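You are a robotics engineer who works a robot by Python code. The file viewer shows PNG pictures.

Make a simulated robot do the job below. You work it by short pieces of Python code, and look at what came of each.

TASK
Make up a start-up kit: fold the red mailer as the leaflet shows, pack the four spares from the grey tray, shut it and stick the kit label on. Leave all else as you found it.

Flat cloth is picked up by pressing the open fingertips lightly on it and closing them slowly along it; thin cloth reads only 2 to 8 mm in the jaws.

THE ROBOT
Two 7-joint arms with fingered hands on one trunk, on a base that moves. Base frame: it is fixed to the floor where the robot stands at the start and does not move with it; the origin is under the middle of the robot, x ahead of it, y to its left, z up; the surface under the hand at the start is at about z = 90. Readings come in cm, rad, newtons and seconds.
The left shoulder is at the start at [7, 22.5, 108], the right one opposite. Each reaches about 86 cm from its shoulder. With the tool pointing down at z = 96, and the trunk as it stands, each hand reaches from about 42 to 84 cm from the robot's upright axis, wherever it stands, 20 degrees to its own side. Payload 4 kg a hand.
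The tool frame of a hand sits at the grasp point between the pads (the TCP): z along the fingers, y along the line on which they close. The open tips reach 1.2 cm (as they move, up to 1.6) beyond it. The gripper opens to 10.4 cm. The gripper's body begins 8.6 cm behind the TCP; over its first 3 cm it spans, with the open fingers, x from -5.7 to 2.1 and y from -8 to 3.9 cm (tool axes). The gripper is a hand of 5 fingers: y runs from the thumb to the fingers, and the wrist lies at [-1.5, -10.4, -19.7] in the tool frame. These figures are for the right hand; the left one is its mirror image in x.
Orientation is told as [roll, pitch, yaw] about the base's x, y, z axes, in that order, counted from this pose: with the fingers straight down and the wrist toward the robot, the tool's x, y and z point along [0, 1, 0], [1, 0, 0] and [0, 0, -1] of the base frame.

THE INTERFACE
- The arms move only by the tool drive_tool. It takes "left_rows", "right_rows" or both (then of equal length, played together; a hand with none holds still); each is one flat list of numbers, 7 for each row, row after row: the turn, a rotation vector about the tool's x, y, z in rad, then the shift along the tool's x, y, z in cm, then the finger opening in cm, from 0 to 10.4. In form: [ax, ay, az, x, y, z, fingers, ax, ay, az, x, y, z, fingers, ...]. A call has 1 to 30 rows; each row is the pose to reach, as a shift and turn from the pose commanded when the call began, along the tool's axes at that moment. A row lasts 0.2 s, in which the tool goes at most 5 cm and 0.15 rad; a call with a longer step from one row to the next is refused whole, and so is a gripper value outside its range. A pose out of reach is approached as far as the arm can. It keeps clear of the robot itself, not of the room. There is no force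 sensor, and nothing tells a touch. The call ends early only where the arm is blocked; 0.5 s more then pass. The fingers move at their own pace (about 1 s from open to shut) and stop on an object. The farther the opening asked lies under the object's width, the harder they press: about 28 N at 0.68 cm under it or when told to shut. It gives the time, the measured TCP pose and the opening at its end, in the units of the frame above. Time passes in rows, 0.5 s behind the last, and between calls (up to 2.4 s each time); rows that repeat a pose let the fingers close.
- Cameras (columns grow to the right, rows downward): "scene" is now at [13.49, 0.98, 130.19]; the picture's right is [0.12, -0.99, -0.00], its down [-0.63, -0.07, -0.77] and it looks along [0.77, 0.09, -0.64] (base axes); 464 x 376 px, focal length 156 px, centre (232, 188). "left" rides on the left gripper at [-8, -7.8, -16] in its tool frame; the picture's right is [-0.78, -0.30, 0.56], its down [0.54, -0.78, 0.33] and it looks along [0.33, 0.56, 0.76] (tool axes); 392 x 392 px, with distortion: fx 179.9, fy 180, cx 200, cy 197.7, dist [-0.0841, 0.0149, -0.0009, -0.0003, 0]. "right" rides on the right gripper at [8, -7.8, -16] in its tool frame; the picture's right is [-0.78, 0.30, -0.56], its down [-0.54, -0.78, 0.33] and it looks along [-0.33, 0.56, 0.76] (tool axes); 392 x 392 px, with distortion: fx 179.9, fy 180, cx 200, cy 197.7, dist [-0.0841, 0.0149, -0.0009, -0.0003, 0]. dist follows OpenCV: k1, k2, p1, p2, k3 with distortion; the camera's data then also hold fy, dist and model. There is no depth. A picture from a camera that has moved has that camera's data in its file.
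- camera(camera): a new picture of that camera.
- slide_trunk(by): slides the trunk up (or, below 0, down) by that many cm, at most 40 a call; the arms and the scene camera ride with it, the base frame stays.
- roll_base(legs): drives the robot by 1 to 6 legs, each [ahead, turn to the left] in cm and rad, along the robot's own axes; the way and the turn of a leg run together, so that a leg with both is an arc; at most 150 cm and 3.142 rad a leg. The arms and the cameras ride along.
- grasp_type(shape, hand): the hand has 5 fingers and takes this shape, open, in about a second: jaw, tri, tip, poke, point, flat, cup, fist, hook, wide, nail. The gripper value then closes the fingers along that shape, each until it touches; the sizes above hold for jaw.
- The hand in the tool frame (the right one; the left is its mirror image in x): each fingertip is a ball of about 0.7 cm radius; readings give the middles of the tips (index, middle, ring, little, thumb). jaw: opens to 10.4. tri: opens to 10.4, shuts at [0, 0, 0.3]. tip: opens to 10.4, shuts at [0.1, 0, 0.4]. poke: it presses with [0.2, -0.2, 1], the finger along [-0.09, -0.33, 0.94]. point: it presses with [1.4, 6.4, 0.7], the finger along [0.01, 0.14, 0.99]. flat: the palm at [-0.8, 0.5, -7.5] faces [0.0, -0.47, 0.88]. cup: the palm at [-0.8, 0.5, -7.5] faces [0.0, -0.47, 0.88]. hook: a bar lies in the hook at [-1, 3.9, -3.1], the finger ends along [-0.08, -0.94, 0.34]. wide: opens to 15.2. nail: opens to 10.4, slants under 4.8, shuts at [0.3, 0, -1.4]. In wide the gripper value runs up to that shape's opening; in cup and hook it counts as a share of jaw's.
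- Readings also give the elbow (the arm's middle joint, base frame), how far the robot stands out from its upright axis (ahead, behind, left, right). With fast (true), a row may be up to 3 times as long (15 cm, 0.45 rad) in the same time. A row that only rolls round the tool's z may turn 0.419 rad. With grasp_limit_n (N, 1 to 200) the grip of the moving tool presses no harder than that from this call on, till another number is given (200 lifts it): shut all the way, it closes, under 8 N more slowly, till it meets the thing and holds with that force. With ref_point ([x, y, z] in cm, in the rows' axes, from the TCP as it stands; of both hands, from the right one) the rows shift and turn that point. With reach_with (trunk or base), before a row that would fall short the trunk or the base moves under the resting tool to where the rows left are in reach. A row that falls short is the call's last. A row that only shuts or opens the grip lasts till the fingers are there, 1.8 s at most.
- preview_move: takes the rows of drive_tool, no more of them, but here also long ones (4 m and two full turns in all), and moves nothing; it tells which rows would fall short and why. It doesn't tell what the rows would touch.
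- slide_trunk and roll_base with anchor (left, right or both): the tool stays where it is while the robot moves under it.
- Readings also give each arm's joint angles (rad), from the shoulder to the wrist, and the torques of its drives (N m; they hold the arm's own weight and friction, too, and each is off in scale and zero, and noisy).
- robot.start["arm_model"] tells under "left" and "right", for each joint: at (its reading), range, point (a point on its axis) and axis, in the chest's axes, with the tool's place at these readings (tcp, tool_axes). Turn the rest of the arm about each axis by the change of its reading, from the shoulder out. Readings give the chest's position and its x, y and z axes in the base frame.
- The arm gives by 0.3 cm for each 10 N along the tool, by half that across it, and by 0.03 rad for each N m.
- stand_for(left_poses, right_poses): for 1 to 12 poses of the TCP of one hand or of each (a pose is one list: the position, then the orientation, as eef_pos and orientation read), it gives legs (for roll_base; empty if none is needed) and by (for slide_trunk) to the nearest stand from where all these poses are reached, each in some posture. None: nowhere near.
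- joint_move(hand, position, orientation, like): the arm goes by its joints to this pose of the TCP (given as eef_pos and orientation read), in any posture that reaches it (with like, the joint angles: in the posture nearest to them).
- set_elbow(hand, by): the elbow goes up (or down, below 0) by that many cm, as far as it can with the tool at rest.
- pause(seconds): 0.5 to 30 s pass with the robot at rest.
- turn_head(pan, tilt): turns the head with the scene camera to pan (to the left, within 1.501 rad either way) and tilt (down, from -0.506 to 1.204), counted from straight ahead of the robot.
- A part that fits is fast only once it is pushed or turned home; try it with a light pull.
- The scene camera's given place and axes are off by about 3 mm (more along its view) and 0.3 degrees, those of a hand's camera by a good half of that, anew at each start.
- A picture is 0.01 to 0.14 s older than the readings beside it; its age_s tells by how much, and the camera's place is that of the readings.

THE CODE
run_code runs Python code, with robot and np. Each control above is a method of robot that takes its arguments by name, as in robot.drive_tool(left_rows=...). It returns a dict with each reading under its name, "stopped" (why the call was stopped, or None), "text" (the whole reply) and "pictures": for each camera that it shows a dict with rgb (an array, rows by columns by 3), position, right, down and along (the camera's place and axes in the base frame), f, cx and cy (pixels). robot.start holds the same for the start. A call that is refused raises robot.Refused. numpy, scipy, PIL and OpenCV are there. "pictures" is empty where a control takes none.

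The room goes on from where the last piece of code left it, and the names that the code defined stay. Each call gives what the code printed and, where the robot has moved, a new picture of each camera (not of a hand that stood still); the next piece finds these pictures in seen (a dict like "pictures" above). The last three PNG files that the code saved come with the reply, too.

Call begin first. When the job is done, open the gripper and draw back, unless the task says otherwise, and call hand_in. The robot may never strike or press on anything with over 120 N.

Request:
begin()

```text
The code runs in /workdir/runs/start0.
time: 0.0
left_eef_pos: [52.09, 17.33, 112.41]
left_orientation: [0.003, 0.0, 0.002]
left_width: 10.38
left_shape: jaw
left_fingertips: [[-0.61, 5.76, 0.36], [1.08, 5.92, 0.4], [2.76, 5.99, -0.01], [4.27, 5.71, -1.88], [-0.01, -5.86, 0.18]]
left_joint angles: [1.635, 0.621, -0.834, 1.822, 1.171, -2.011, 0.935]
left_joint torques: [13.95, -0.14, 4.63, -1.43, -0.47, 0.33, -0.11]
left_elbow: [34.53, 40.7, 111.01]
right_eef_pos: [51.18, -30.15, 118.93]
right_orientation: [-0.001, -0.001, -0.001]
right_width: 10.36
right_shape: jaw
right_fingertips: [[0.64, 5.78, 0.31], [-1.13, 5.91, 0.43], [-2.74, 5.92, -0.02], [-4.38, 5.77, -1.86], [0.0, -5.94, 0.21]]
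right_joint angles: [-0.216, 2.353, 0.649, 1.644, 2.054, -1.204, 0.536]
right_joint torques: [8.64, 6.83, 5.71, -7.03, -0.61, 0.39, 0.18]
right_elbow: [13.53, -45.12, 131.37]
trunk travel left (down, up): [-57.5, 36.5]
robot x, y, heading: [-0.04, 0.01, -0.0]
stands out: [59.7, 27.0, 48.4, 53.1]
chest position: [-0.03, -0.05, 107.88]
chest axes: [[1.0, 0.0, -0.0002], [0.0, 1.0, 0.0], [0.0002, 0.0, 1.0]]
head pan, tilt: [0.115, 0.689]
at 0 s; pictures: scene, right, left
```

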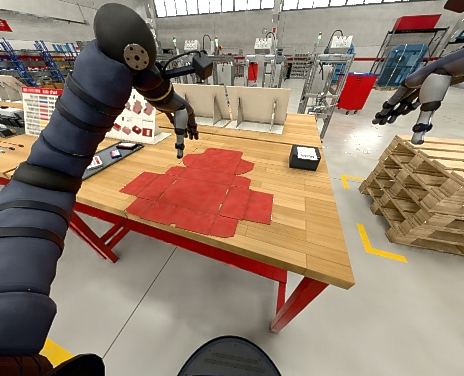

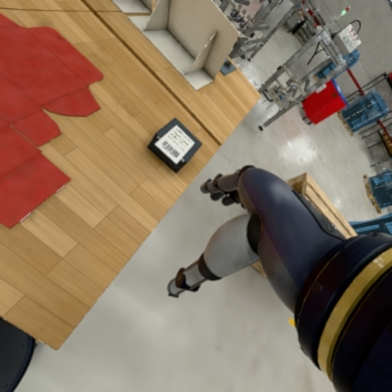

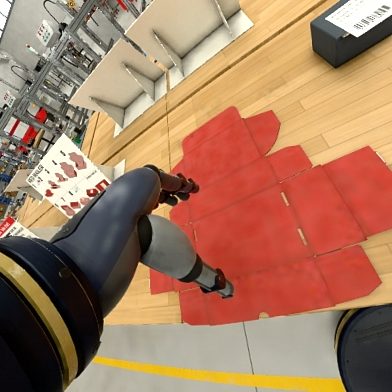

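```python
import numpy as np, cv2, os
from PIL import Image
print(robot.start.keys())
print(robot.start['arm_model'])
for k,p in robot.start['pictures'].items():
    print(k,{kk:(vv if kk!='rgb' else vv.shape) for kk,vv in p.items()})
print(robot.start['text'])
def save(p,name,s=3,crop=None):
    im=p['rgb'] if isinstance(p,dict) else p
    if crop: im=im[crop[1]:crop[3],crop[0]:crop[2]]
    im=cv2.resize(im,None,fx=s,fy=s,interpolation=cv2.INTER_CUBIC)
    Image.fromarray(im).save(name)
save(robot.start['pictures']['scene'],'s.png',3)
save(robot.start['pictures']['left'],'l.png',3)
```

```text
dict_keys(['stopped', 'text', 'time', 'left_eef_pos', 'left_orientation', 'left_width', 'left_shape', 'left_fingertips', 'left_joint angles', 'left_joint torques', 'left_elbow', 'right_eef_pos', 'right_orientation', 'right_width', 'right_shape', 'right_fingertips', 'right_joint angles', 'right_joint torques', 'right_elbow', 'trunk travel left (down, up)', 'robot x, y, heading', 'stands out', 'chest position', 'chest axes', 'head pan, tilt', 'pictures', 'arm_model'])
{'left': {'at': [1.63485, 0.62151, -0.83497, 1.82282, 1.17181, -2.0101, 0.93567], 'range': [[-1.15192, 2.96706], [-0.40143, 2.56563], [-2.56563, 2.56563], [0.03491, 2.51327], [-2.86234, 2.86234], [-2.00713, 2.00713], [-3.00197, 3.00197]], 'point': [[6.98, 15.5, 0.01], [6.98, 22.5, 0.01], [15.01, 28.27, 0.52], [34.53, 40.51, 3.13], [38.01, 34.11, 10.15], [41.66, 18.75, 24.11], [44.97, 18.75, 19.72]], 'axis': [[0.0, -1.0, 0.0], [-0.0642, 0.0, 0.9979], [-0.8113, -0.5822, -0.0522], [0.4376, -0.5457, -0.7146], [-0.1731, 0.7288, -0.6625], [-0.6431, -0.5931, -0.4844], [-0.6016, -0.0002, 0.7988]], 'slides': [False, False, False, False, False, False, False], 'tcp': [52.1, 17.25, 4.38], 'tool_axes': [[0.0, 1.0, 0.0003], [1.0, 0.0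, -0.0003], [-0.0003, 0.0003, -1.0]]}, 'right': {'at': [-0.21607, 2.35201, 0.64874, 1.64462, 2.05408, -1.2041, 0.53512], 'range': [[-1.15192, 2.96706], [-0.40143, 2.56563], [-2.56563, 2.56563], [0.03491, 2.51327], [-2.86234, 2.86234], [-2.00713, 2.00713], [-3.00197, 3.00197]], 'point': [[6.98, -15.5, 0.01], [6.98, -22.5, 0.01], [8.47, -29.53, 6.82], [13.7, -45.08, 23.2], [22.63, -41.7, 26.56], [40.69, -31.66, 30.71], [44.0, -31.65, 26.32]], 'axis': [[0.0, -1.0, 0.0], [-0.9768, 0.0, 0.2142], [0.1508, -0.7101, 0.6878], [-0.4689, 0.5611, 0.6821], [0.8568, 0.4766, 0.1969], [0.408, -0.86, 0.3067], [0.6016, 0.0006, -0.7988]], 'slides': [False, False, False, False, False, False, False], 'tcp': [51.13, -30.14, 10.99], 'tool_axes': [[-0.0007, 1.0, 0.0002], [1.0, 0.0007, -0.0002], [-0.0002, 0.0002, -1.0]]}}
scene {'position': array([ 13.49,   0.98, 130.19]), 'right': array([ 1.154e-01, -9.933e-01, -1.000e-04]), 'down': array([-0.6324, -0.0734, -0.7712]), 'along': array([ 0.766 ,  0.089 , -0.6366]), 'f': 155.7, 'cx': 232.0, 'cy': 188.0, 'age_s': 0.033, 'rgb': (376, 464, 3)}
right {'position': array([ 43.31, -22.19, 135.06]), 'right': array([ 0.2983, -0.7755,  0.5564]), 'down': array([-0.7769, -0.536 , -0.3304]), 'along': array([ 0.5544, -0.3337, -0.7624]), 'f': 179.9, 'cx': 200.0, 'cy': 197.7, 'fy': 180.0, 'dist': array([-0.0841,  0.0149, -0.0009, -0.0003,  0.    ]), 'model': 'radial', 'age_s': 0.043, 'rgb': (392, 392, 3)}
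left {'position': array([ 44.44,   9.24, 128.45]), 'right': array([-0.2976, -0.7753, -0.5571]), 'down': array([-0.7765,  0.5361, -0.3311]), 'along': array([ 0.5553,  0.334 , -0.7616]), 'f': 179.9, 'cx': 200.0, 'cy': 197.7, 'fy': 180.0, 'dist': array([-0.0841,  0.0149, -0.0009, -0.0003,  0.    ]), 'model': 'radial', 'age_s': 0.052, 'rgb': (392, 392, 3)}
time: 0.0
left_eef_pos: [52.09, 17.33, 112.41]
left_orientation: [0.003, 0.0, 0.002]
left_width: 10.38
left_shape: jaw
left_fingertips: [[-0.61, 5.76, 0.36], [1.08, 5.92, 0.4], [2.76, 5.99, -0.01], [4.27, 5.71, -1.88], [-0.01, -5.86, 0.18]]
left_joint angles: [1.635, 0.621, -0.834, 1.822, 1.171, -2.011, 0.935]
left_joint torques: [13.95, -0.14, 4.63, -1.43, -0.47, 0.33, -0.11]
left_elbow: [34.53, 40.7, 111.01]
right_eef_pos: [51.18, -30.15, 118.93]
right_orientation: [-0.001, -0.001, -0.001]
right_width: 10.36
right_shape: jaw
right_fingertips: [[0.64, 5.78, 0.31], [-1.13, 5.91, 0.43], [-2.74, 5.92, -0.02], [-4.38, 5.77, -1.86], [0.0, -5.94, 0.21]]
right_joint angles: [-0.216, 2.353, 0.649, 1.644, 2.054, -1.204, 0.536]
right_joint torques: [8.64, 6.83, 5.71, -7.03, -0.61, 0.39, 0.18]
right_elbow: [13.53, -45.12, 131.37]
trunk travel left (down, up): [-57.5, 36.5]
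robot x, y, heading: [-0.04, 0.01, -0.0]
stands out: [59.7, 27.0, 48.4, 53.1]
chest position: [-0.03, -0.05, 107.88]
chest axes: [[1.0, 0.0, -0.0002], [0.0, 1.0, 0.0], [0.0002, 0.0, 1.0]]
head pan, tilt: [0.115, 0.689]
at 0 s; pictures: s.png, l.png
```

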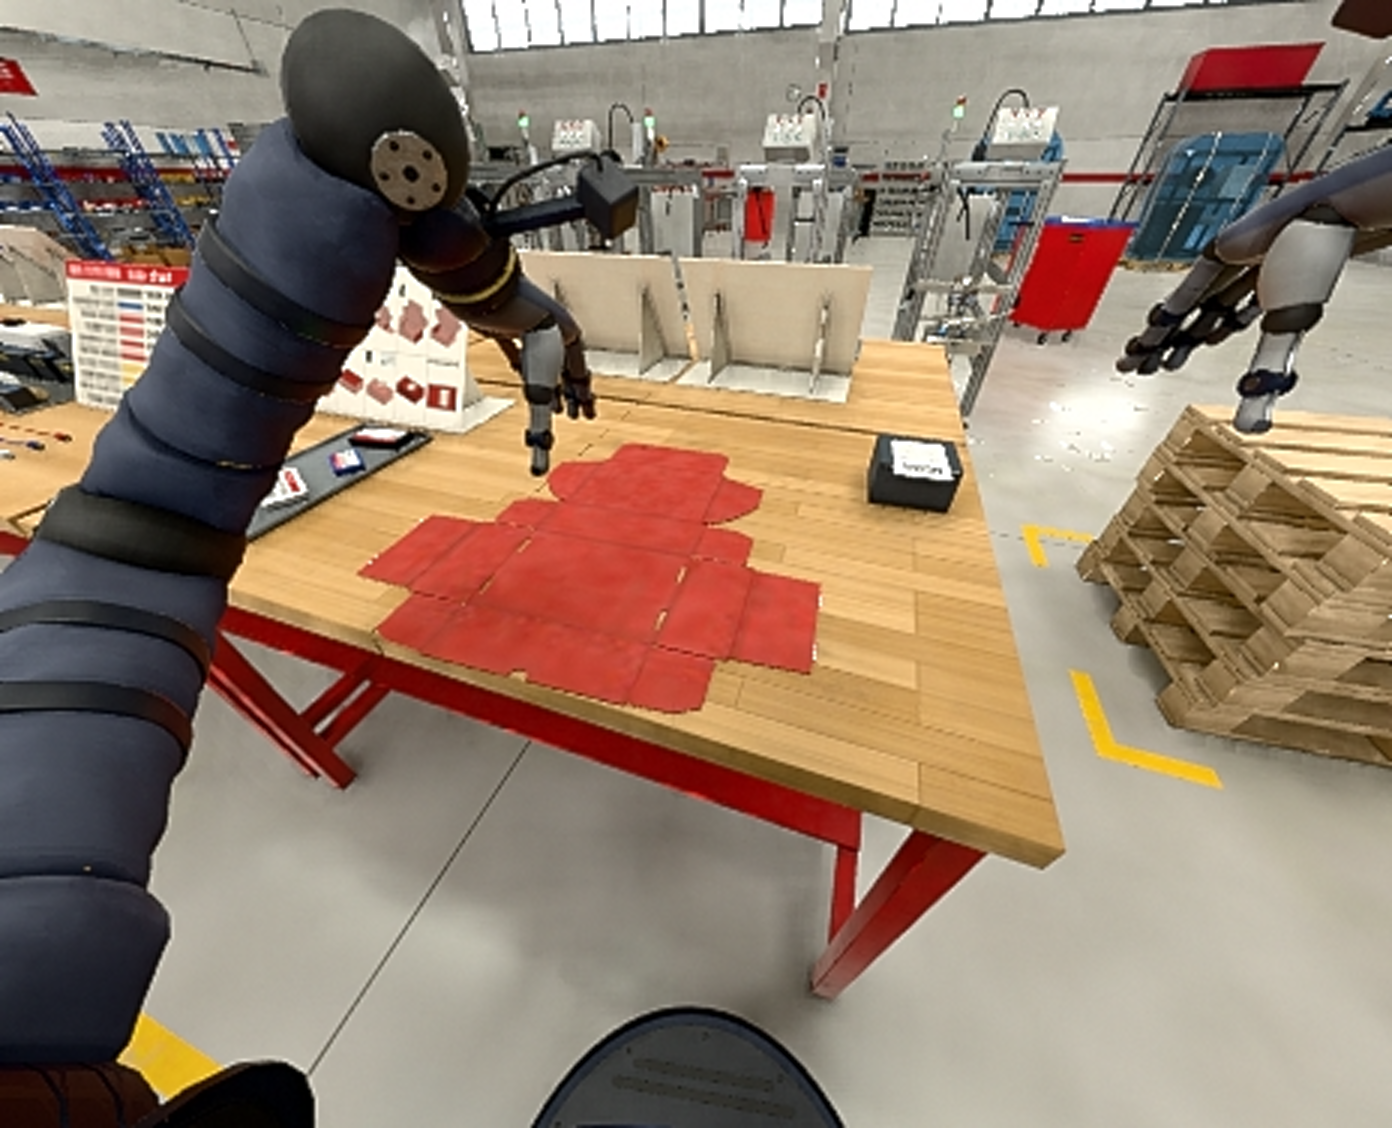

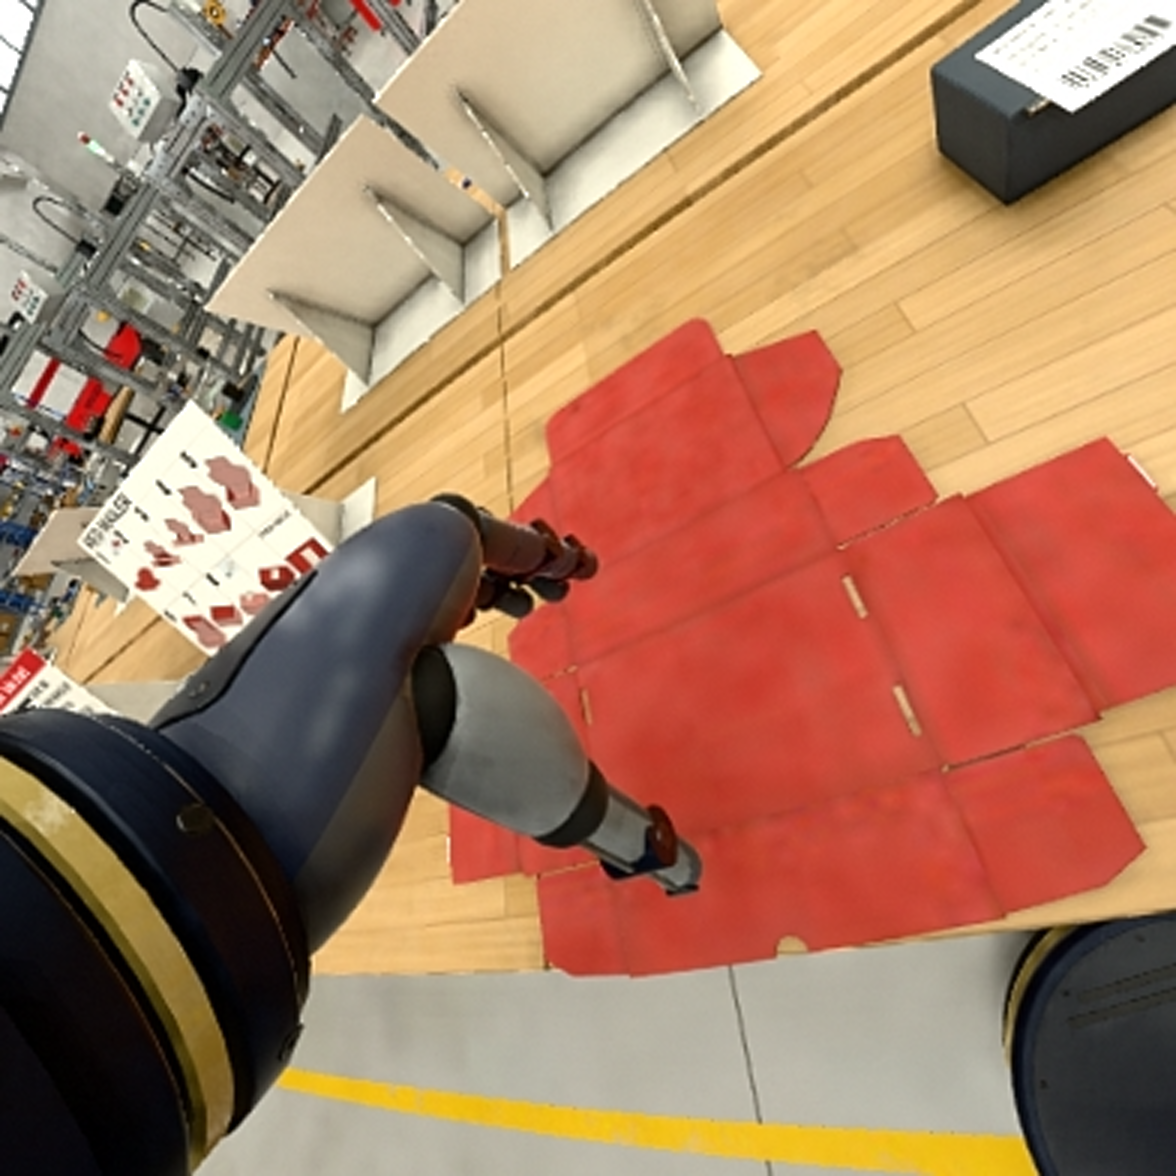

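```python
from scipy.spatial.transform import Rotation as Rot
R0=np.array([[0,1,0],[1,0,0],[0,0,-1.]]).T
def o2R(o): return Rot.from_euler('xyz',o).as_matrix()@R0
def R2o(R): return Rot.from_matrix(R@R0.T).as_euler('xyz')
def ray(p,u,v):
    if 'dist' in p:
        K=np.array([[p['f'],0,p['cx']],[0,p['fy'],p['cy']],[0,0,1.]])
        x,y=cv2.undistortPointsIter(np.array([[[u,v]]],float),K,np.array(p['dist']),None,None,(3,50,1e-9))[0,0]
    else:
        x=(u-p['cx'])/p['f'];y=(v-p['cy'])/p['f']
    d=x*np.array(p['right'])+y*np.array(p['down'])+np.array(p['along'])
    return np.array(p['position'],float),d/np.linalg.norm(d)
def px2z(p,u,v,z=90):
    o,d=ray(p,u,v); return o+d*(z-o[2])/d[2]
def proj(p,P):
    P=np.atleast_2d(np.array(P,float))-np.array(p['position'])
    c=np.stack([P@p['right'],P@p['down'],P@p['along']],1)
    x=c[:,0]/c[:,2];y=c[:,1]/c[:,2]
    if 'dist' in p:
        k1,k2,p1,p2,k3=p['dist'];r2=x*x+y*y
        f=1+k1*r2+k2*r2**2+k3*r2**3
        xd=x*f+2*p1*x*y+p2*(r2+2*x*x);yd=y*f+p1*(r2+2*y*y)+2*p2*x*y
        out=np.stack([p['f']*xd+p['cx'],p['fy']*yd+p['cy']],1)
        out[r2>4]=-1e4
    else: out=np.stack([p['f']*x+p['cx'],p['f']*y+p['cy']],1)
    out[c[:,2]<=0.1]=-1e4
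    return out
def tri(obs):
    A=np.zeros((3,3));b=np.zeros(3);rs=[]
    for p,u,v in obs:
        o,d=ray(p,u,v);M=np.eye(3)-np.outer(d,d);A+=M;b+=M@o;rs.append((o,M))
    X=np.linalg.solve(A,b)
    return X,[float(np.linalg.norm(M@(X-o))) for o,M in rs]
def ortho(p,z,x0,x1,y0,y1,s=10):
    # top view: up = +x, left = +y
    xs=np.arange(x1,x0,-1/s);ys=np.arange(y1,y0,-1/s)
    X,Y=np.meshgrid(xs,ys,indexing='ij')
    uv=proj(p,np.stack([X.ravel(),Y.ravel(),np.full(X.size,z)],1)).astype(np.float32)
    return cv2.remap(p['rgb'],uv[:,0].reshape(X.shape),uv[:,1].reshape(X.shape),cv2.INTER_CUBIC)
def grid(im,x0,x1,y0,y1,s,step=5):
    im=im.copy()
    for x in np.arange(np.ceil(x0/step)*step,x1,step):
        r=int(round((x1-x)*s));cv2.line(im,(0,r),(im.shape[1],r),(0,255,255),1);cv2.putText(im,'%g'%x,(2,r-2),0,0.45,(0,0,255),1)
    for y in np.arange(np.ceil(y0/step)*step,y1,step):
        c=int(round((y1-y)*s));cv2.line(im,(c,0),(c,im.shape[0]),(0,255,255),1);cv2.putText(im,'%g'%y,(c+2,12),0,0.45,(0,0,255),1)
    return im
P0=robot.start['pictures']
for k in ['scene','left','right']:
    im=ortho(P0[k],90,15,115,-40,90,9); Image.fromarray(grid(im,15,115,-40,90,9,10)).save(k+'_o.png')
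```

```text
at 0 s; pictures: scene_o.png, left_o.png, right_o.png
```

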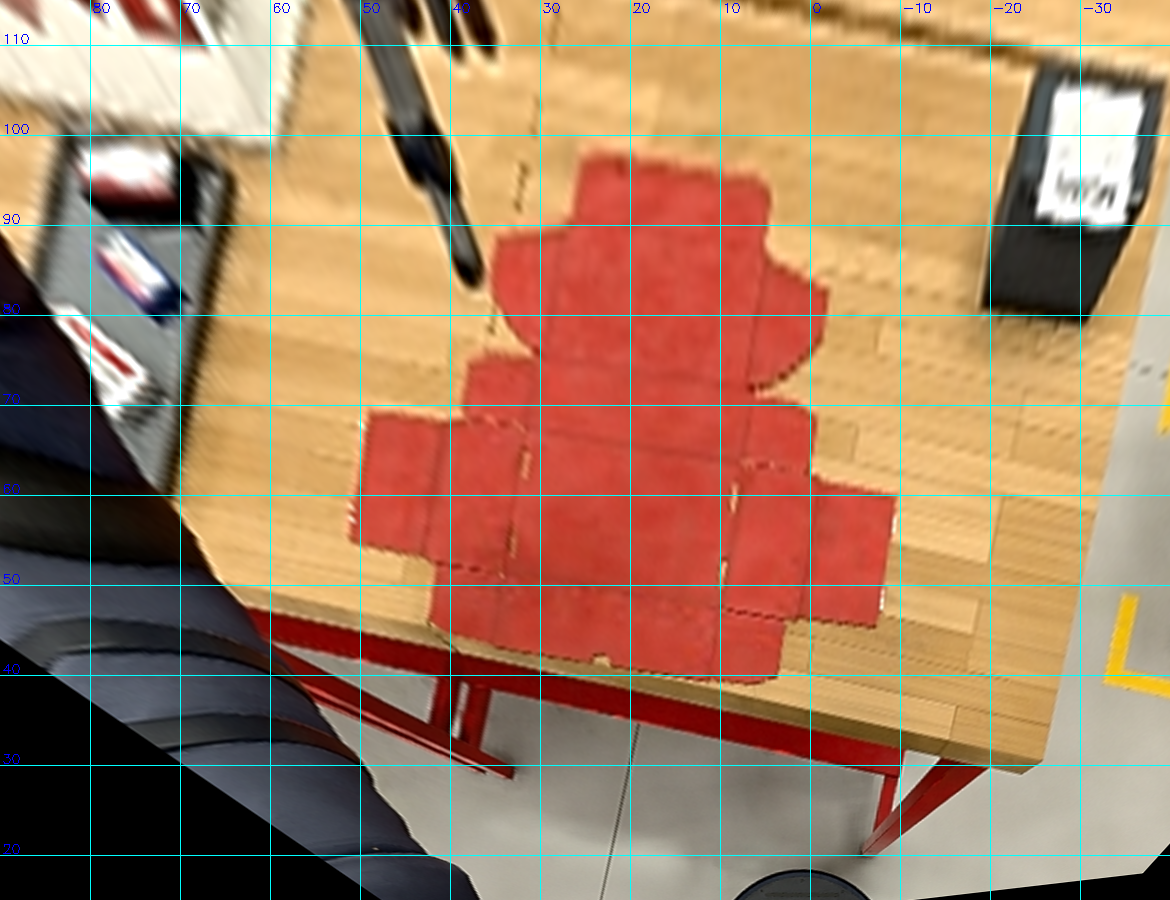

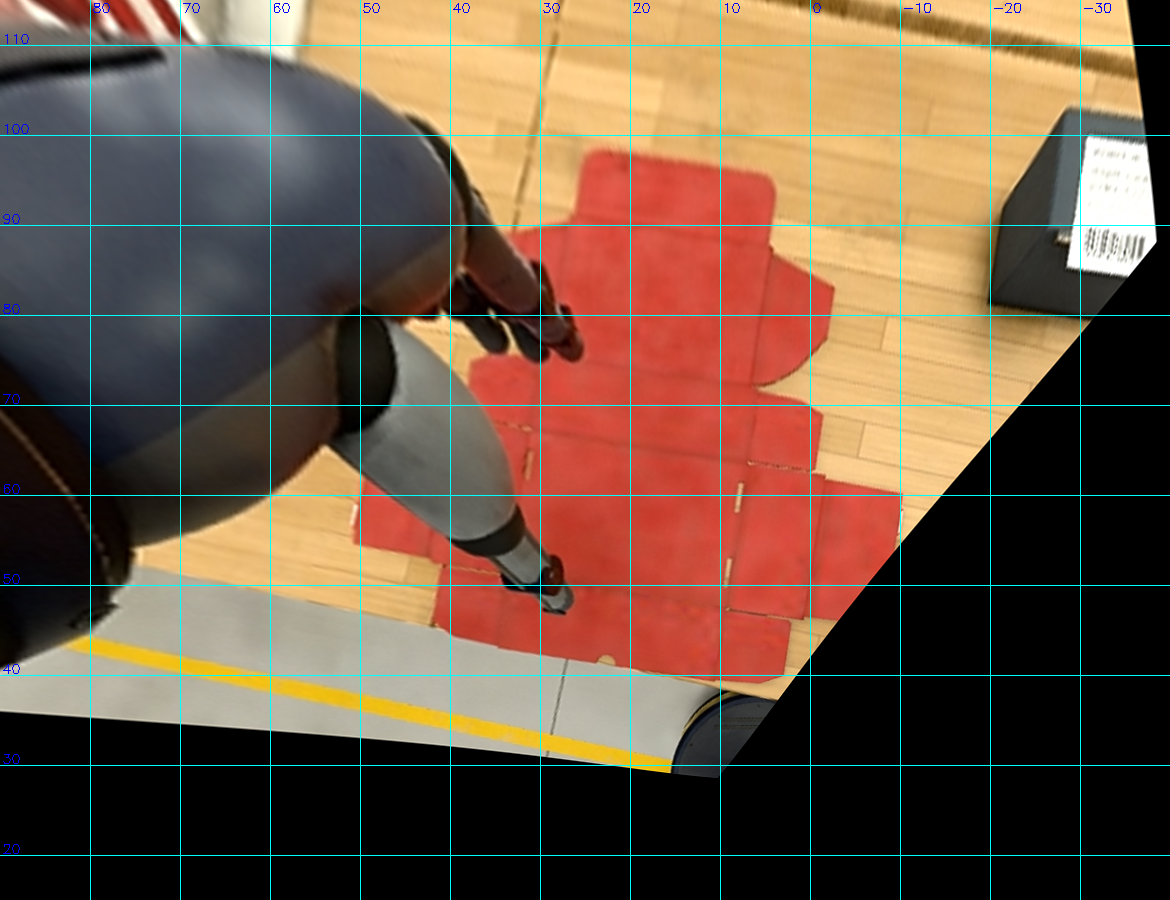

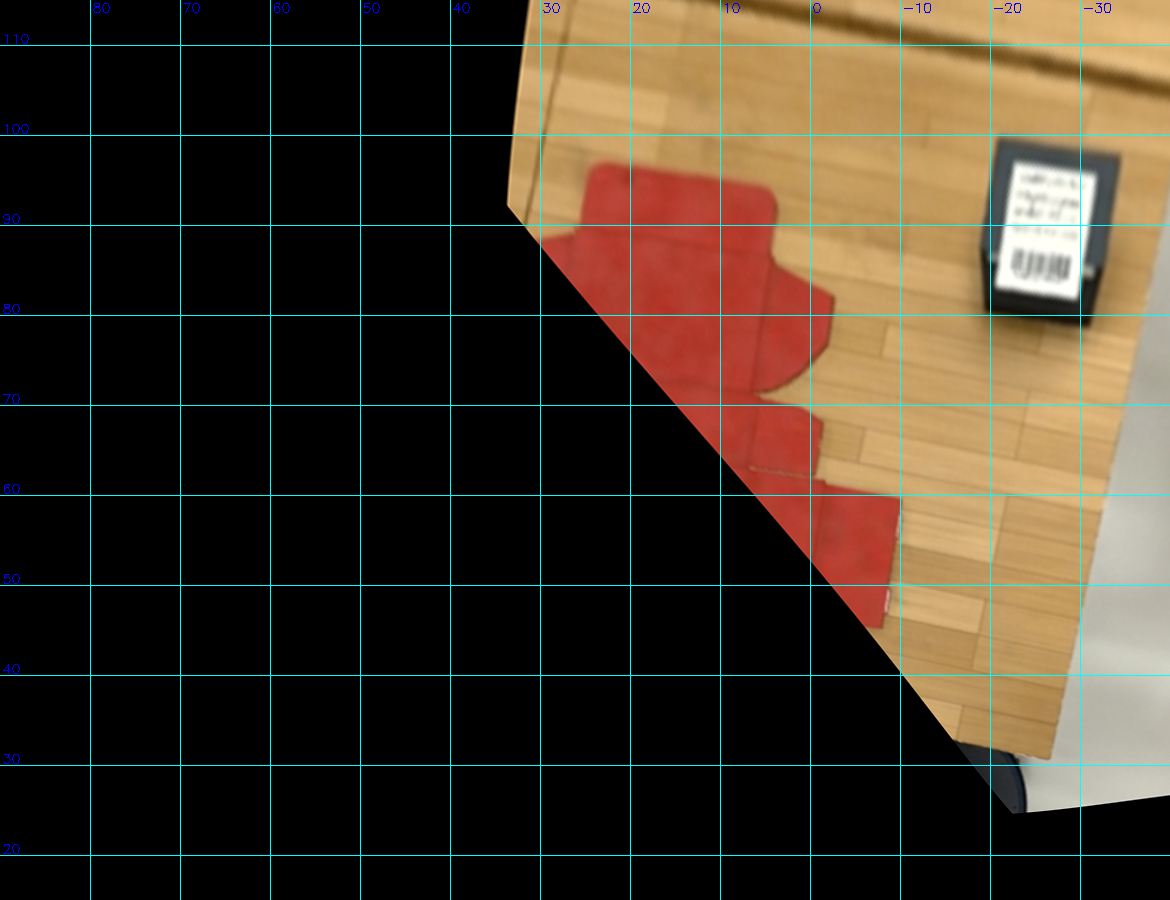

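```python
S={'r':robot.start}
CMD={}
def meas(h,r=None):
    r=r or S['r']; return np.array(r[h+'_eef_pos'],float),o2R(r[h+'_orientation'])
def sync(h=None):
    for hh in ([h] if h else ['left','right']):
        p,R=meas(hh); CMD[hh]=[p,R,CMD[hh][2] if hh in CMD else 10.4]
sync()
def upd(r):
    if 'left_eef_pos' in r: S['r']=r
    if r.get('stopped'): print('STOPPED:',r['stopped'])
    return r
def st():
    r=S['r']
    for h in ['left','right']:
        print(h,r[h+'_eef_pos'],r[h+'_orientation'],'w',r[h+'_width'],r[h+'_shape'],'q',r[h+'_joint angles'],'el',r[h+'_elbow'])
    print('t',r['time'],'base',r['robot x, y, heading'],'chest',r['chest position'])
def interp(a,b,ds,da):
    p0,Ra,g0=a;p1,Rb,g1=b
    rv=Rot.from_matrix(Ra.T@Rb).as_rotvec()
    n=max(1,int(np.ceil(max(np.linalg.norm(p1-p0)/ds,np.linalg.norm(rv)/da)-1e-6)))
    return [[p0+(p1-p0)*t,Ra@Rot.from_rotvec(rv*t).as_matrix(),g0+(g1-g0)*t] for t in np.arange(1,n+1)/n]
def rows_of(h,poses):
    p0,Ra,_=CMD[h];out=[]
    for p,R,g in poses:
        out+=list(Rot.from_matrix(Ra.T@R).as_rotvec())+list(Ra.T@(p-p0))+[float(g)]
    return [float(x) for x in out]
def play(L=None,Rr=None,**kw):
    n=max(len(L or []),len(Rr or []))
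    if L: L=L+[L[-1]]*(n-len(L))
    if Rr: Rr=Rr+[Rr[-1]]*(n-len(Rr))
    for i in range(0,n,30):
        a=dict(kw)
        if L: a['left_rows']=rows_of('left',L[i:i+30])
        if Rr: a['right_rows']=rows_of('right',Rr[i:i+30])
        r=upd(robot.drive_tool(**a))
        bad=False
        for h,Q in (('left',L),('right',Rr)):
            if Q:
                q=Q[i:i+30][-1]; CMD[h]=[np.array(q[0]),np.array(q[1]),q[2]]
                p,R=meas(h); e=np.linalg.norm(p-q[0]); ea=np.linalg.norm(Rot.from_matrix(R.T@q[1]).as_rotvec())
                if e>0.6 or ea>0.05: print(h,'err',np.round(p-q[0],2),round(ea,3))
                if r.get('stopped'): sync(h); bad=True
        if bad: print(r['text'][:400]); return r
    return r
def path(h,wps,ds=3.0,da=0.12):
    cur=CMD[h];out=[]
    for w in wps:
        p=cur[0] if w[0] is None else np.array(w[0],float)
        R=cur[1] if len(w)<2 or w[1] is None else w[1]
        g=cur[2] if len(w)<3 or w[2] is None else w[2]
        out+=interp(cur,[p,R,g],ds,da);cur=[p,R,g]
    return out
def go(h,p=None,R=None,g=None,ds=3.0,da=0.12,**kw):
    Q=path(h,[(p,R,g)],ds,da)
    return play(Q,None,**kw) if h=='left' else play(None,Q,**kw)
def cam(c): 
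    return robot.camera(camera=c)['pictures'][c]
r=upd(robot.turn_head(pan=0.7,tilt=0.45))
print(r['text'])
p=cam('scene');save(p,'s.png',3)
```

```text
time: 1.4
left_eef_pos: [52.09, 17.33, 112.41]
left_orientation: [0.003, 0.0, 0.002]
left_width: 10.38
left_shape: jaw
left_fingertips: [[-0.61, 5.76, 0.36], [1.08, 5.92, 0.4], [2.76, 5.99, -0.01], [4.27, 5.71, -1.88], [-0.01, -5.86, 0.18]]
left_joint angles: [1.635, 0.621, -0.834, 1.822, 1.171, -2.011, 0.935]
left_joint torques: [13.87, -0.15, 4.79, -1.41, -0.46, 0.34, -0.12]
left_elbow: [34.53, 40.7, 111.01]
right_eef_pos: [51.18, -30.15, 118.93]
right_orientation: [-0.001, -0.001, -0.001]
right_width: 10.36
right_shape: jaw
right_fingertips: [[0.64, 5.78, 0.31], [-1.13, 5.91, 0.43], [-2.74, 5.92, -0.02], [-4.38, 5.77, -1.86], [0.0, -5.94, 0.21]]
right_joint angles: [-0.216, 2.353, 0.649, 1.644, 2.054, -1.204, 0.536]
right_joint torques: [8.66, 6.85, 5.77, -6.96, -0.59, 0.39, 0.18]
right_elbow: [13.53, -45.12, 131.37]
trunk travel left (down, up): [-57.5, 36.5]
robot x, y, heading: [-0.04, 0.01, -0.0]
stands out: [59.7, 27.0, 48.4, 53.1]
chest position: [-0.03, -0.05, 107.88]
chest axes: [[1.0, 0.0, -0.0002], [0.0, 1.0, 0.0], [0.0002, 0.0, 1.0]]
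head pan, tilt: [0.702, 0.45]
at 1 s; pictures: scene, s.png
```

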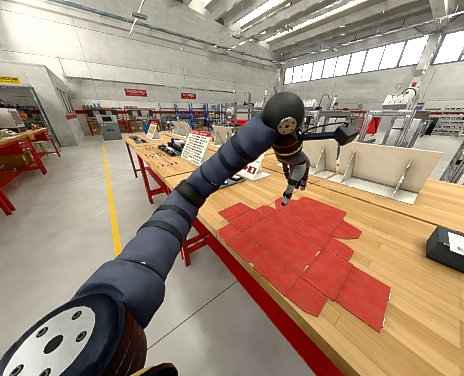

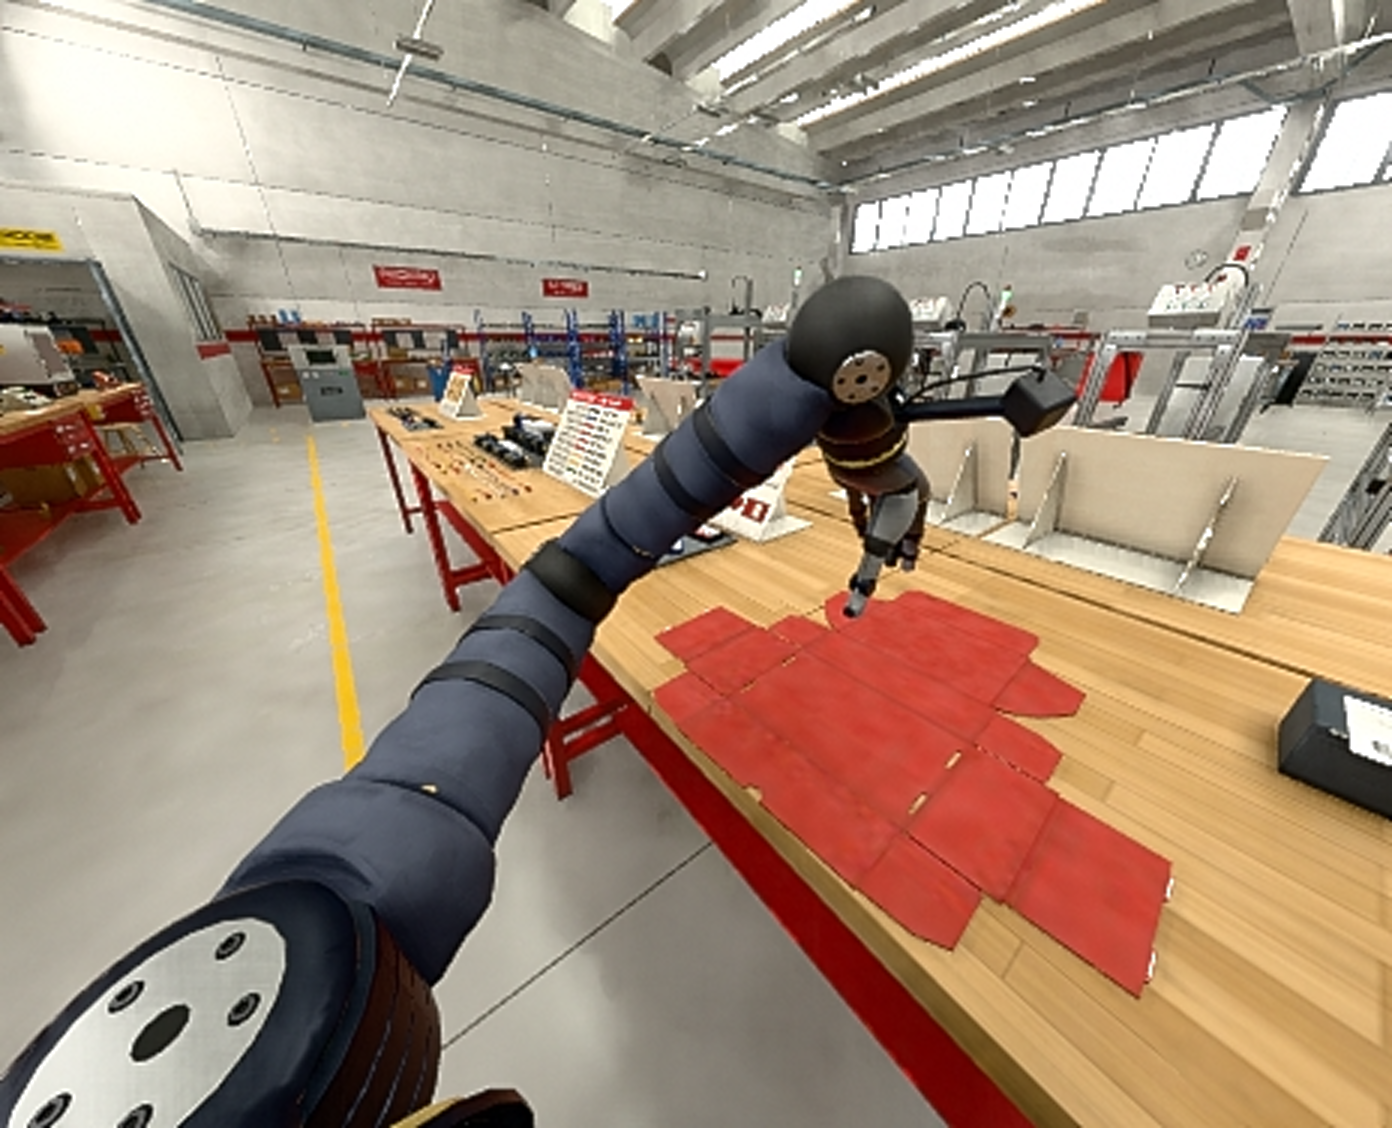

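```python
r=upd(robot.slide_trunk(by=10))
r=upd(robot.roll_base(legs=[[0,1.33],[78,0],[0,-1.54]]))
r=upd(robot.turn_head(pan=0.0,tilt=0.6));sync();st()
p=cam('scene');save(p,'s.png',3)
```

```text
left [71.18, 84.48, 122.31] [-0.001, -0.001, -0.189] w 10.38 jaw q [1.632, 0.62, -0.831, 1.822, 1.169, -2.012, 0.934] el [58.35, 110.79, 121.14]
right [61.45, 38.01, 128.94] [0.0, 0.001, -0.186] w 10.36 jaw q [-0.218, 2.351, 0.651, 1.644, 2.053, -1.206, 0.536] el [21.82, 30.45, 141.16]
t 16.1 base [16.62, 77.34, -0.189] chest [16.71, 77.29, 117.96]
at 16 s; pictures: scene, right, left, s.png
```

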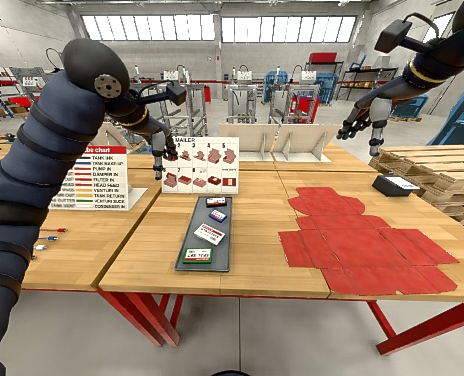

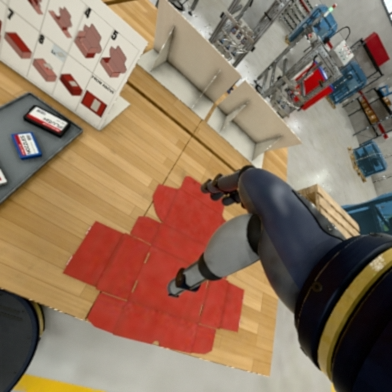

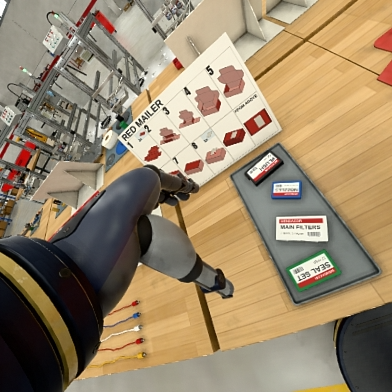

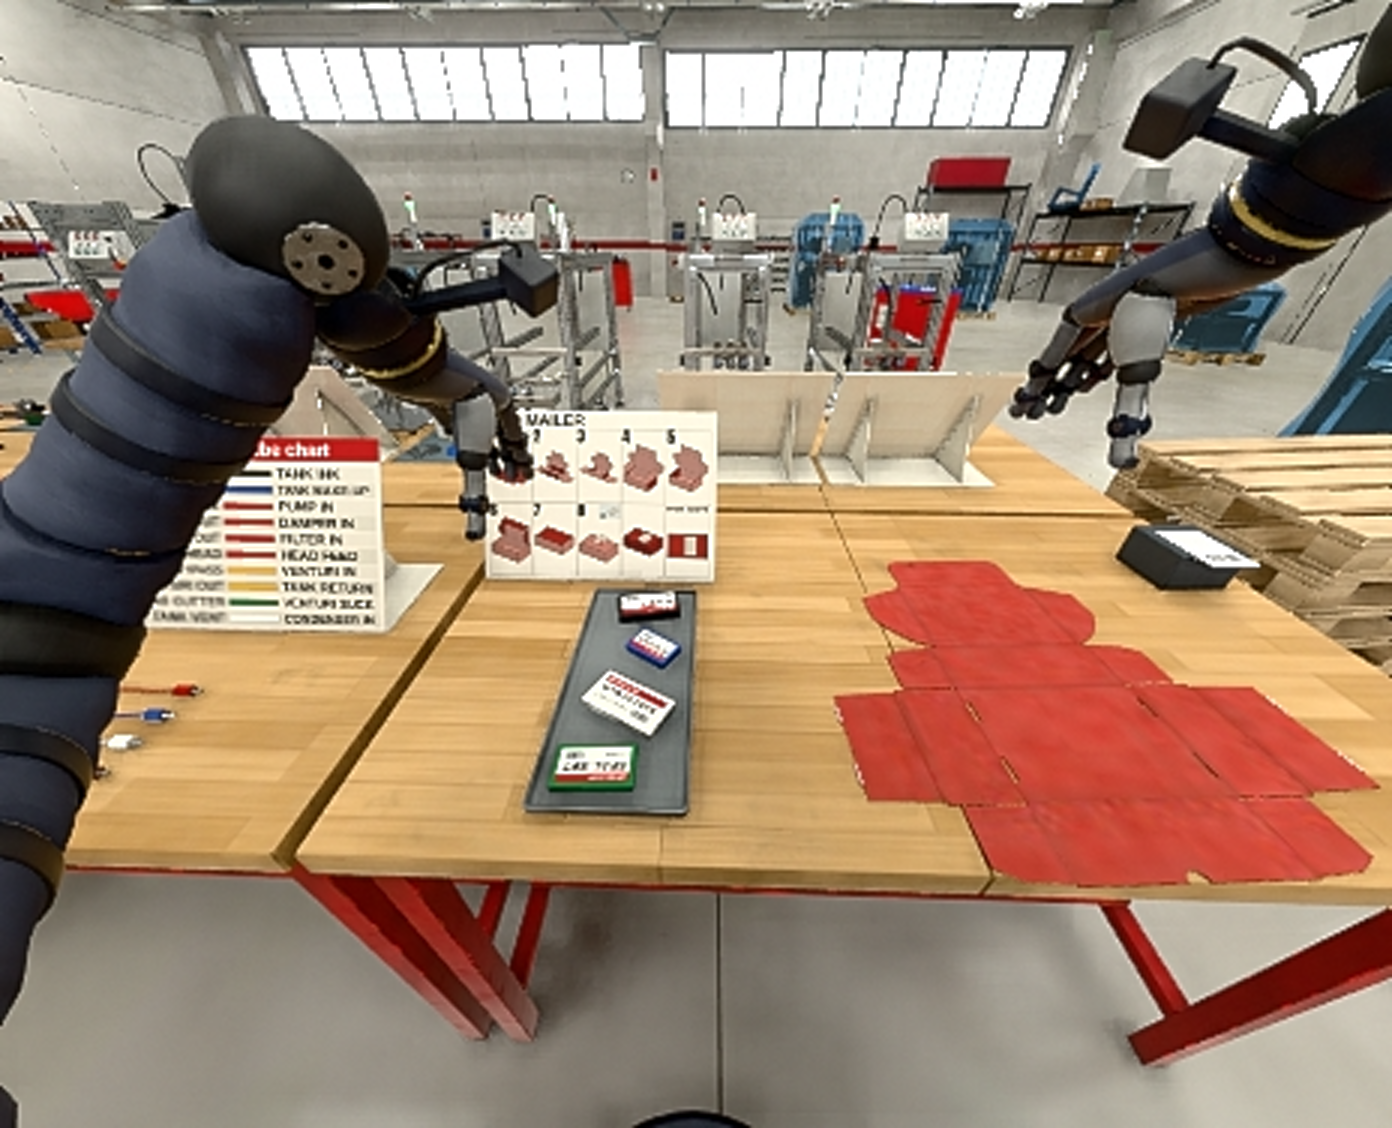

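```python
A=dict(seen)
save(A['left'],'l.png',4,(100,20,392,320));save(A['right'],'r.png',5,(0,0,180,220))
for u,v in [(162,193),(238,194)]: print(px2z(A['scene'],u,v,90.3))
print(tri([(A['scene'],239,137),(A['left'],225,33),(A['right'],148,41)]))
print(tri([(A['scene'],238,194),(A['left'],282,130),(A['right'],99,130)]))
```

```text
[105.57066566  99.87461191  90.3       ]
[96.9217181 58.932521  90.3      ]
(array([112.24154899,  55.55299128, 116.54345125]), [0.0266742440978325, 0.053469232737944204, 0.05320839627079284])
(array([97.65965485, 58.60933699, 89.98027642]), [0.2582444899174163, 0.2561473805074613, 0.09814130613361223])
at 16 s; pictures: l.png, r.png
```

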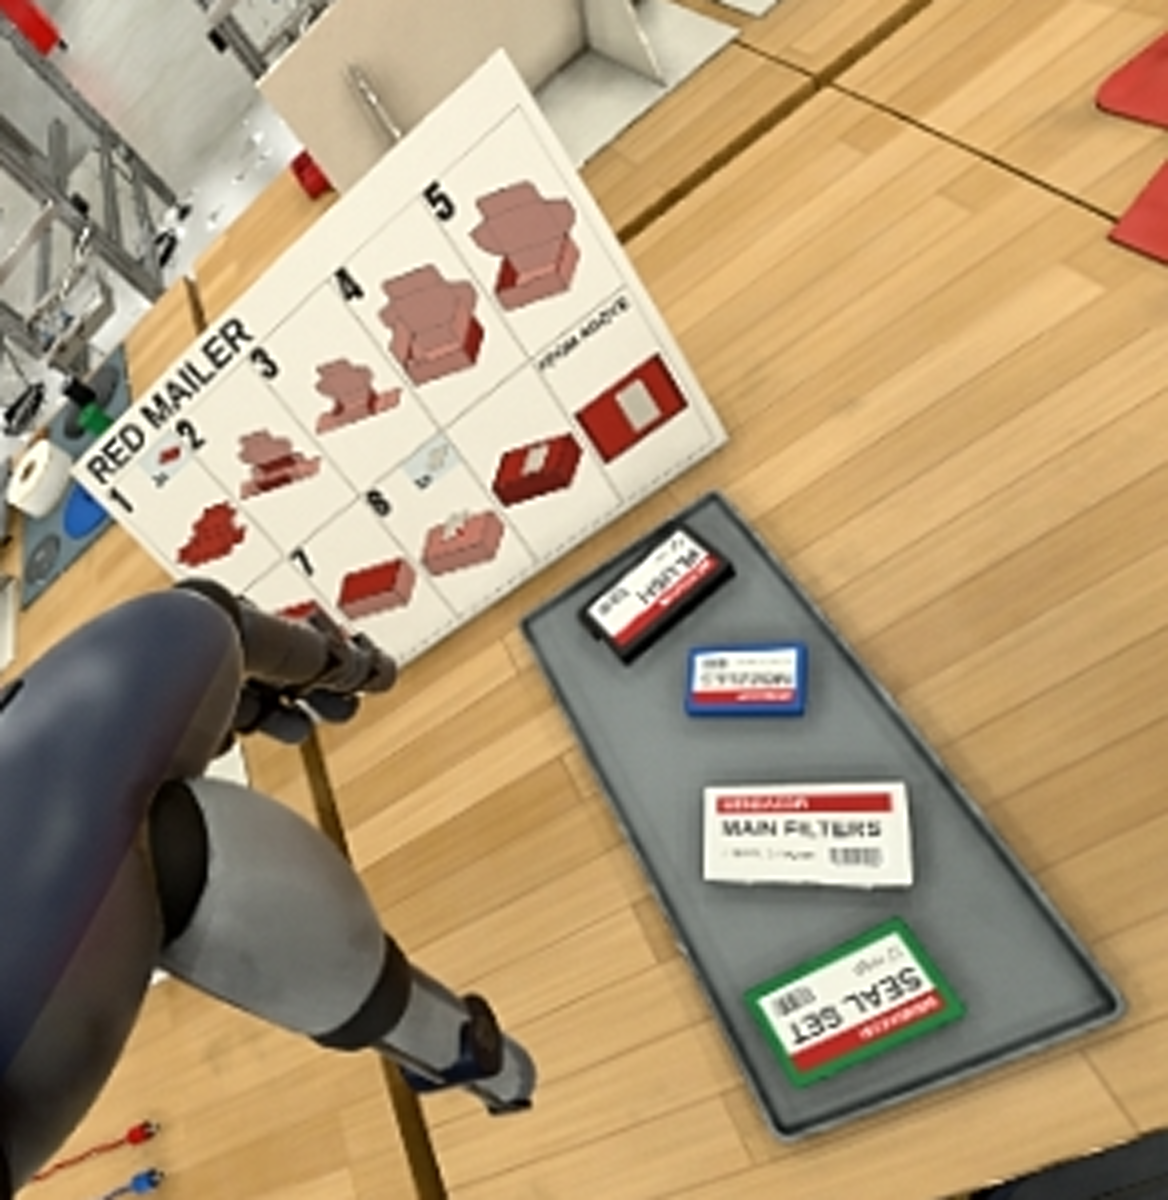

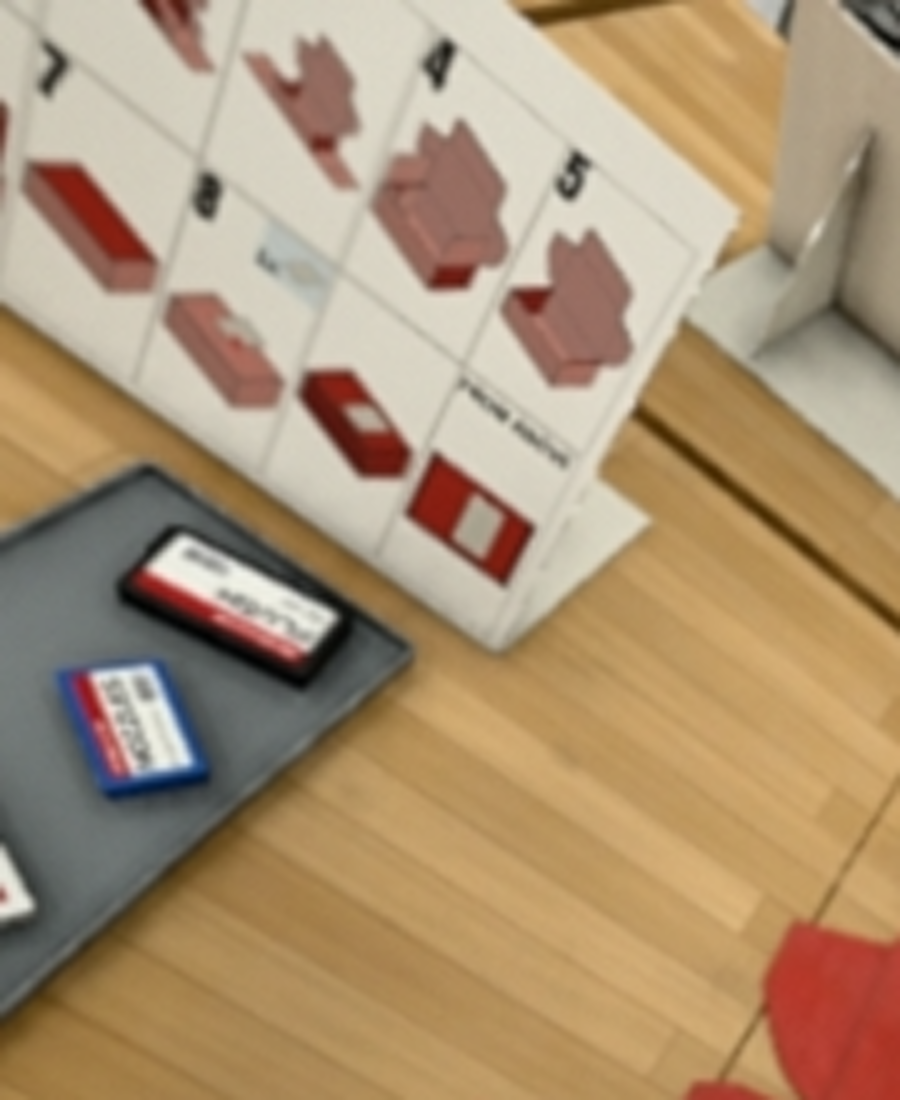

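```python
LB=np.array([97.6,58.6,90.0]);LU=np.array([105.6,99.9,90])-LB;LV=np.array([112.24,55.55,116.54])-LB
def rectL(p,s=30):
    W=int(np.linalg.norm(LU)*s);H=int(np.linalg.norm(LV)*s)
    a,b=np.meshgrid(np.linspace(1.02,-0.02,W),np.linspace(1.02,-0.02,H))
    P=LB+a[...,None]*LU+b[...,None]*LV
    uv=proj(p,P.reshape(-1,3)).astype(np.float32)
    return cv2.remap(p['rgb'],uv[:,0].reshape(H,W),uv[:,1].reshape(H,W),cv2.INTER_CUBIC)
r=upd(robot.grasp_type(shape='fist',hand='left'))
print(r['left_width'],r['left_fingertips'])
r=go('left',[92,92,104],o2R([0,-0.25,-0.19]),g=r['left_width']);st()
p=cam('left');Image.fromarray(rectL(p)).save('a.png')
```

```text
0.0 [[-0.76, -0.4, -5.37], [0.91, -0.89, -5.14], [2.53, -1.08, -5.69], [3.79, -0.99, -6.1], [-3.05, 3.12, -2.07]]
left [91.97, 92.28, 103.93] [0.001, -0.244, -0.192] w 9.57 fist q [1.328, 0.82, -1.103, 1.482, 0.866, -1.1, 0.648] el [55.03, 116.24, 113.0]
right [61.44, 38.01, 128.94] [0.0, 0.001, -0.186] w 10.36 jaw q [-0.218, 2.356, 0.654, 1.63, 2.059, -1.213, 0.529] el [21.89, 30.88, 140.65]
t 21.0 base [16.62, 77.34, -0.189] chest [16.77, 77.34, 117.63]
at 21 s; pictures: scene, left, a.png
```

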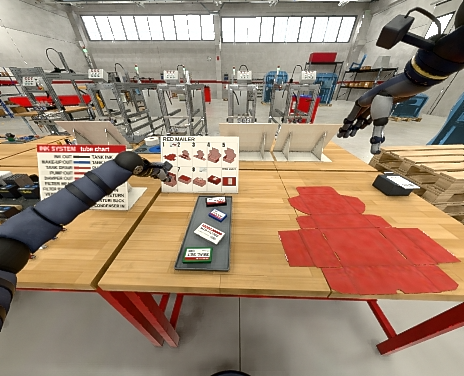

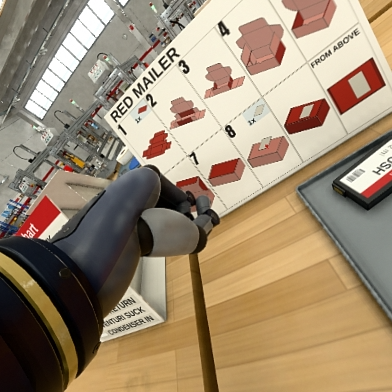

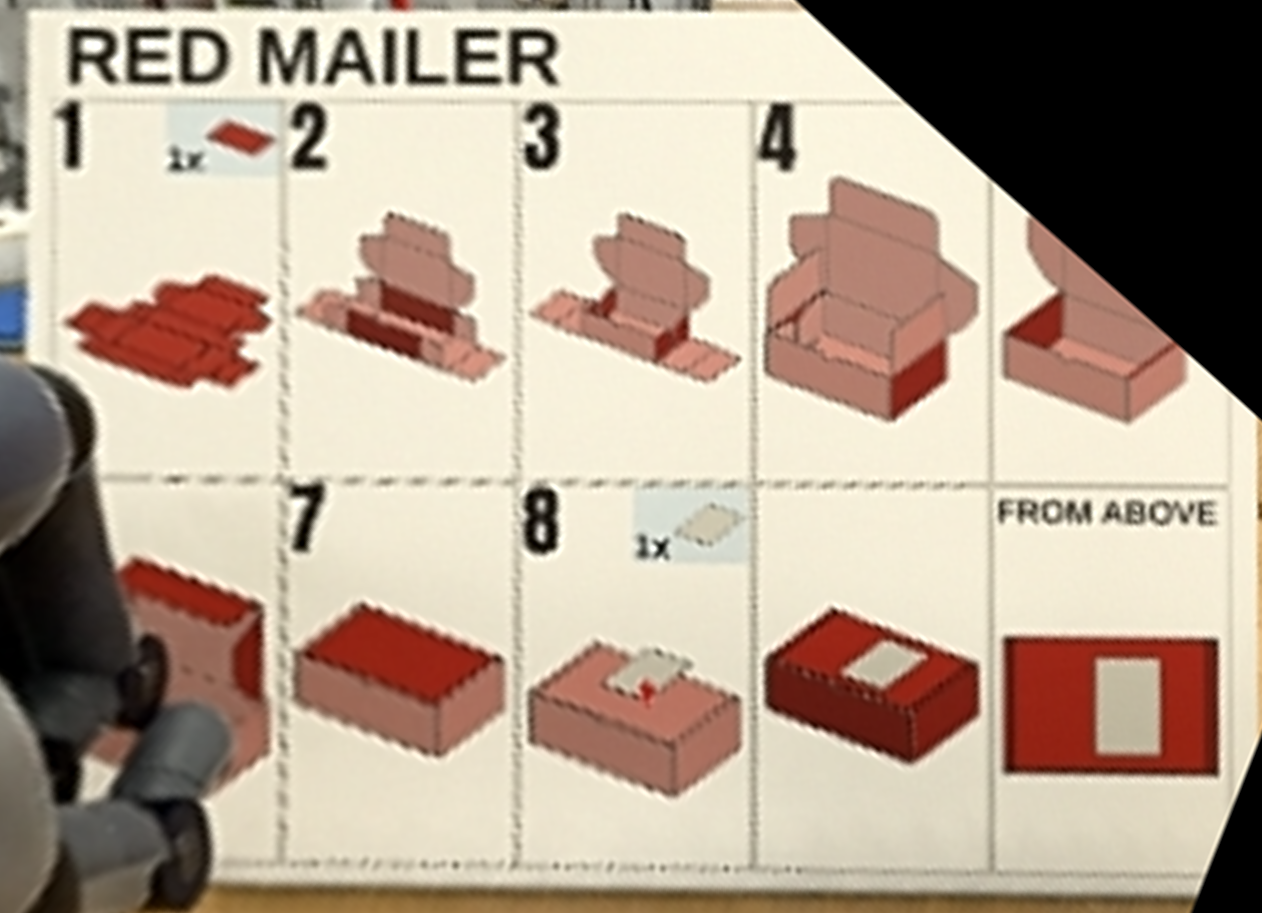

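```python
r=go('left',[94,103,103],o2R([0,-0.25,-0.19]))
p1=cam('left');Image.fromarray(rectL(p1,45)[:,:1200]).save('a.png')
r=go('left',[91,82,106],o2R([0,-0.25,-0.35]))
p2=cam('left');Image.fromarray(rectL(p2,45)[:,700:]).save('b.png');st()
```

```text
left [91.07, 82.1, 106.15] [0.005, -0.246, -0.348] w 9.57 fist q [1.377, 0.634, -1.105, 1.435, 0.873, -1.134, 0.6] el [57.9, 110.64, 113.63]
right [61.45, 37.96, 128.92] [0.0, 0.001, -0.186] w 10.36 jaw q [-0.218, 2.353, 0.651, 1.641, 2.054, -1.208, 0.534] el [21.93, 30.54, 140.9]
t 25.0 base [16.62, 77.34, -0.189] chest [16.82, 77.37, 117.84]
at 25 s; pictures: scene, left, a.png, b.png
```

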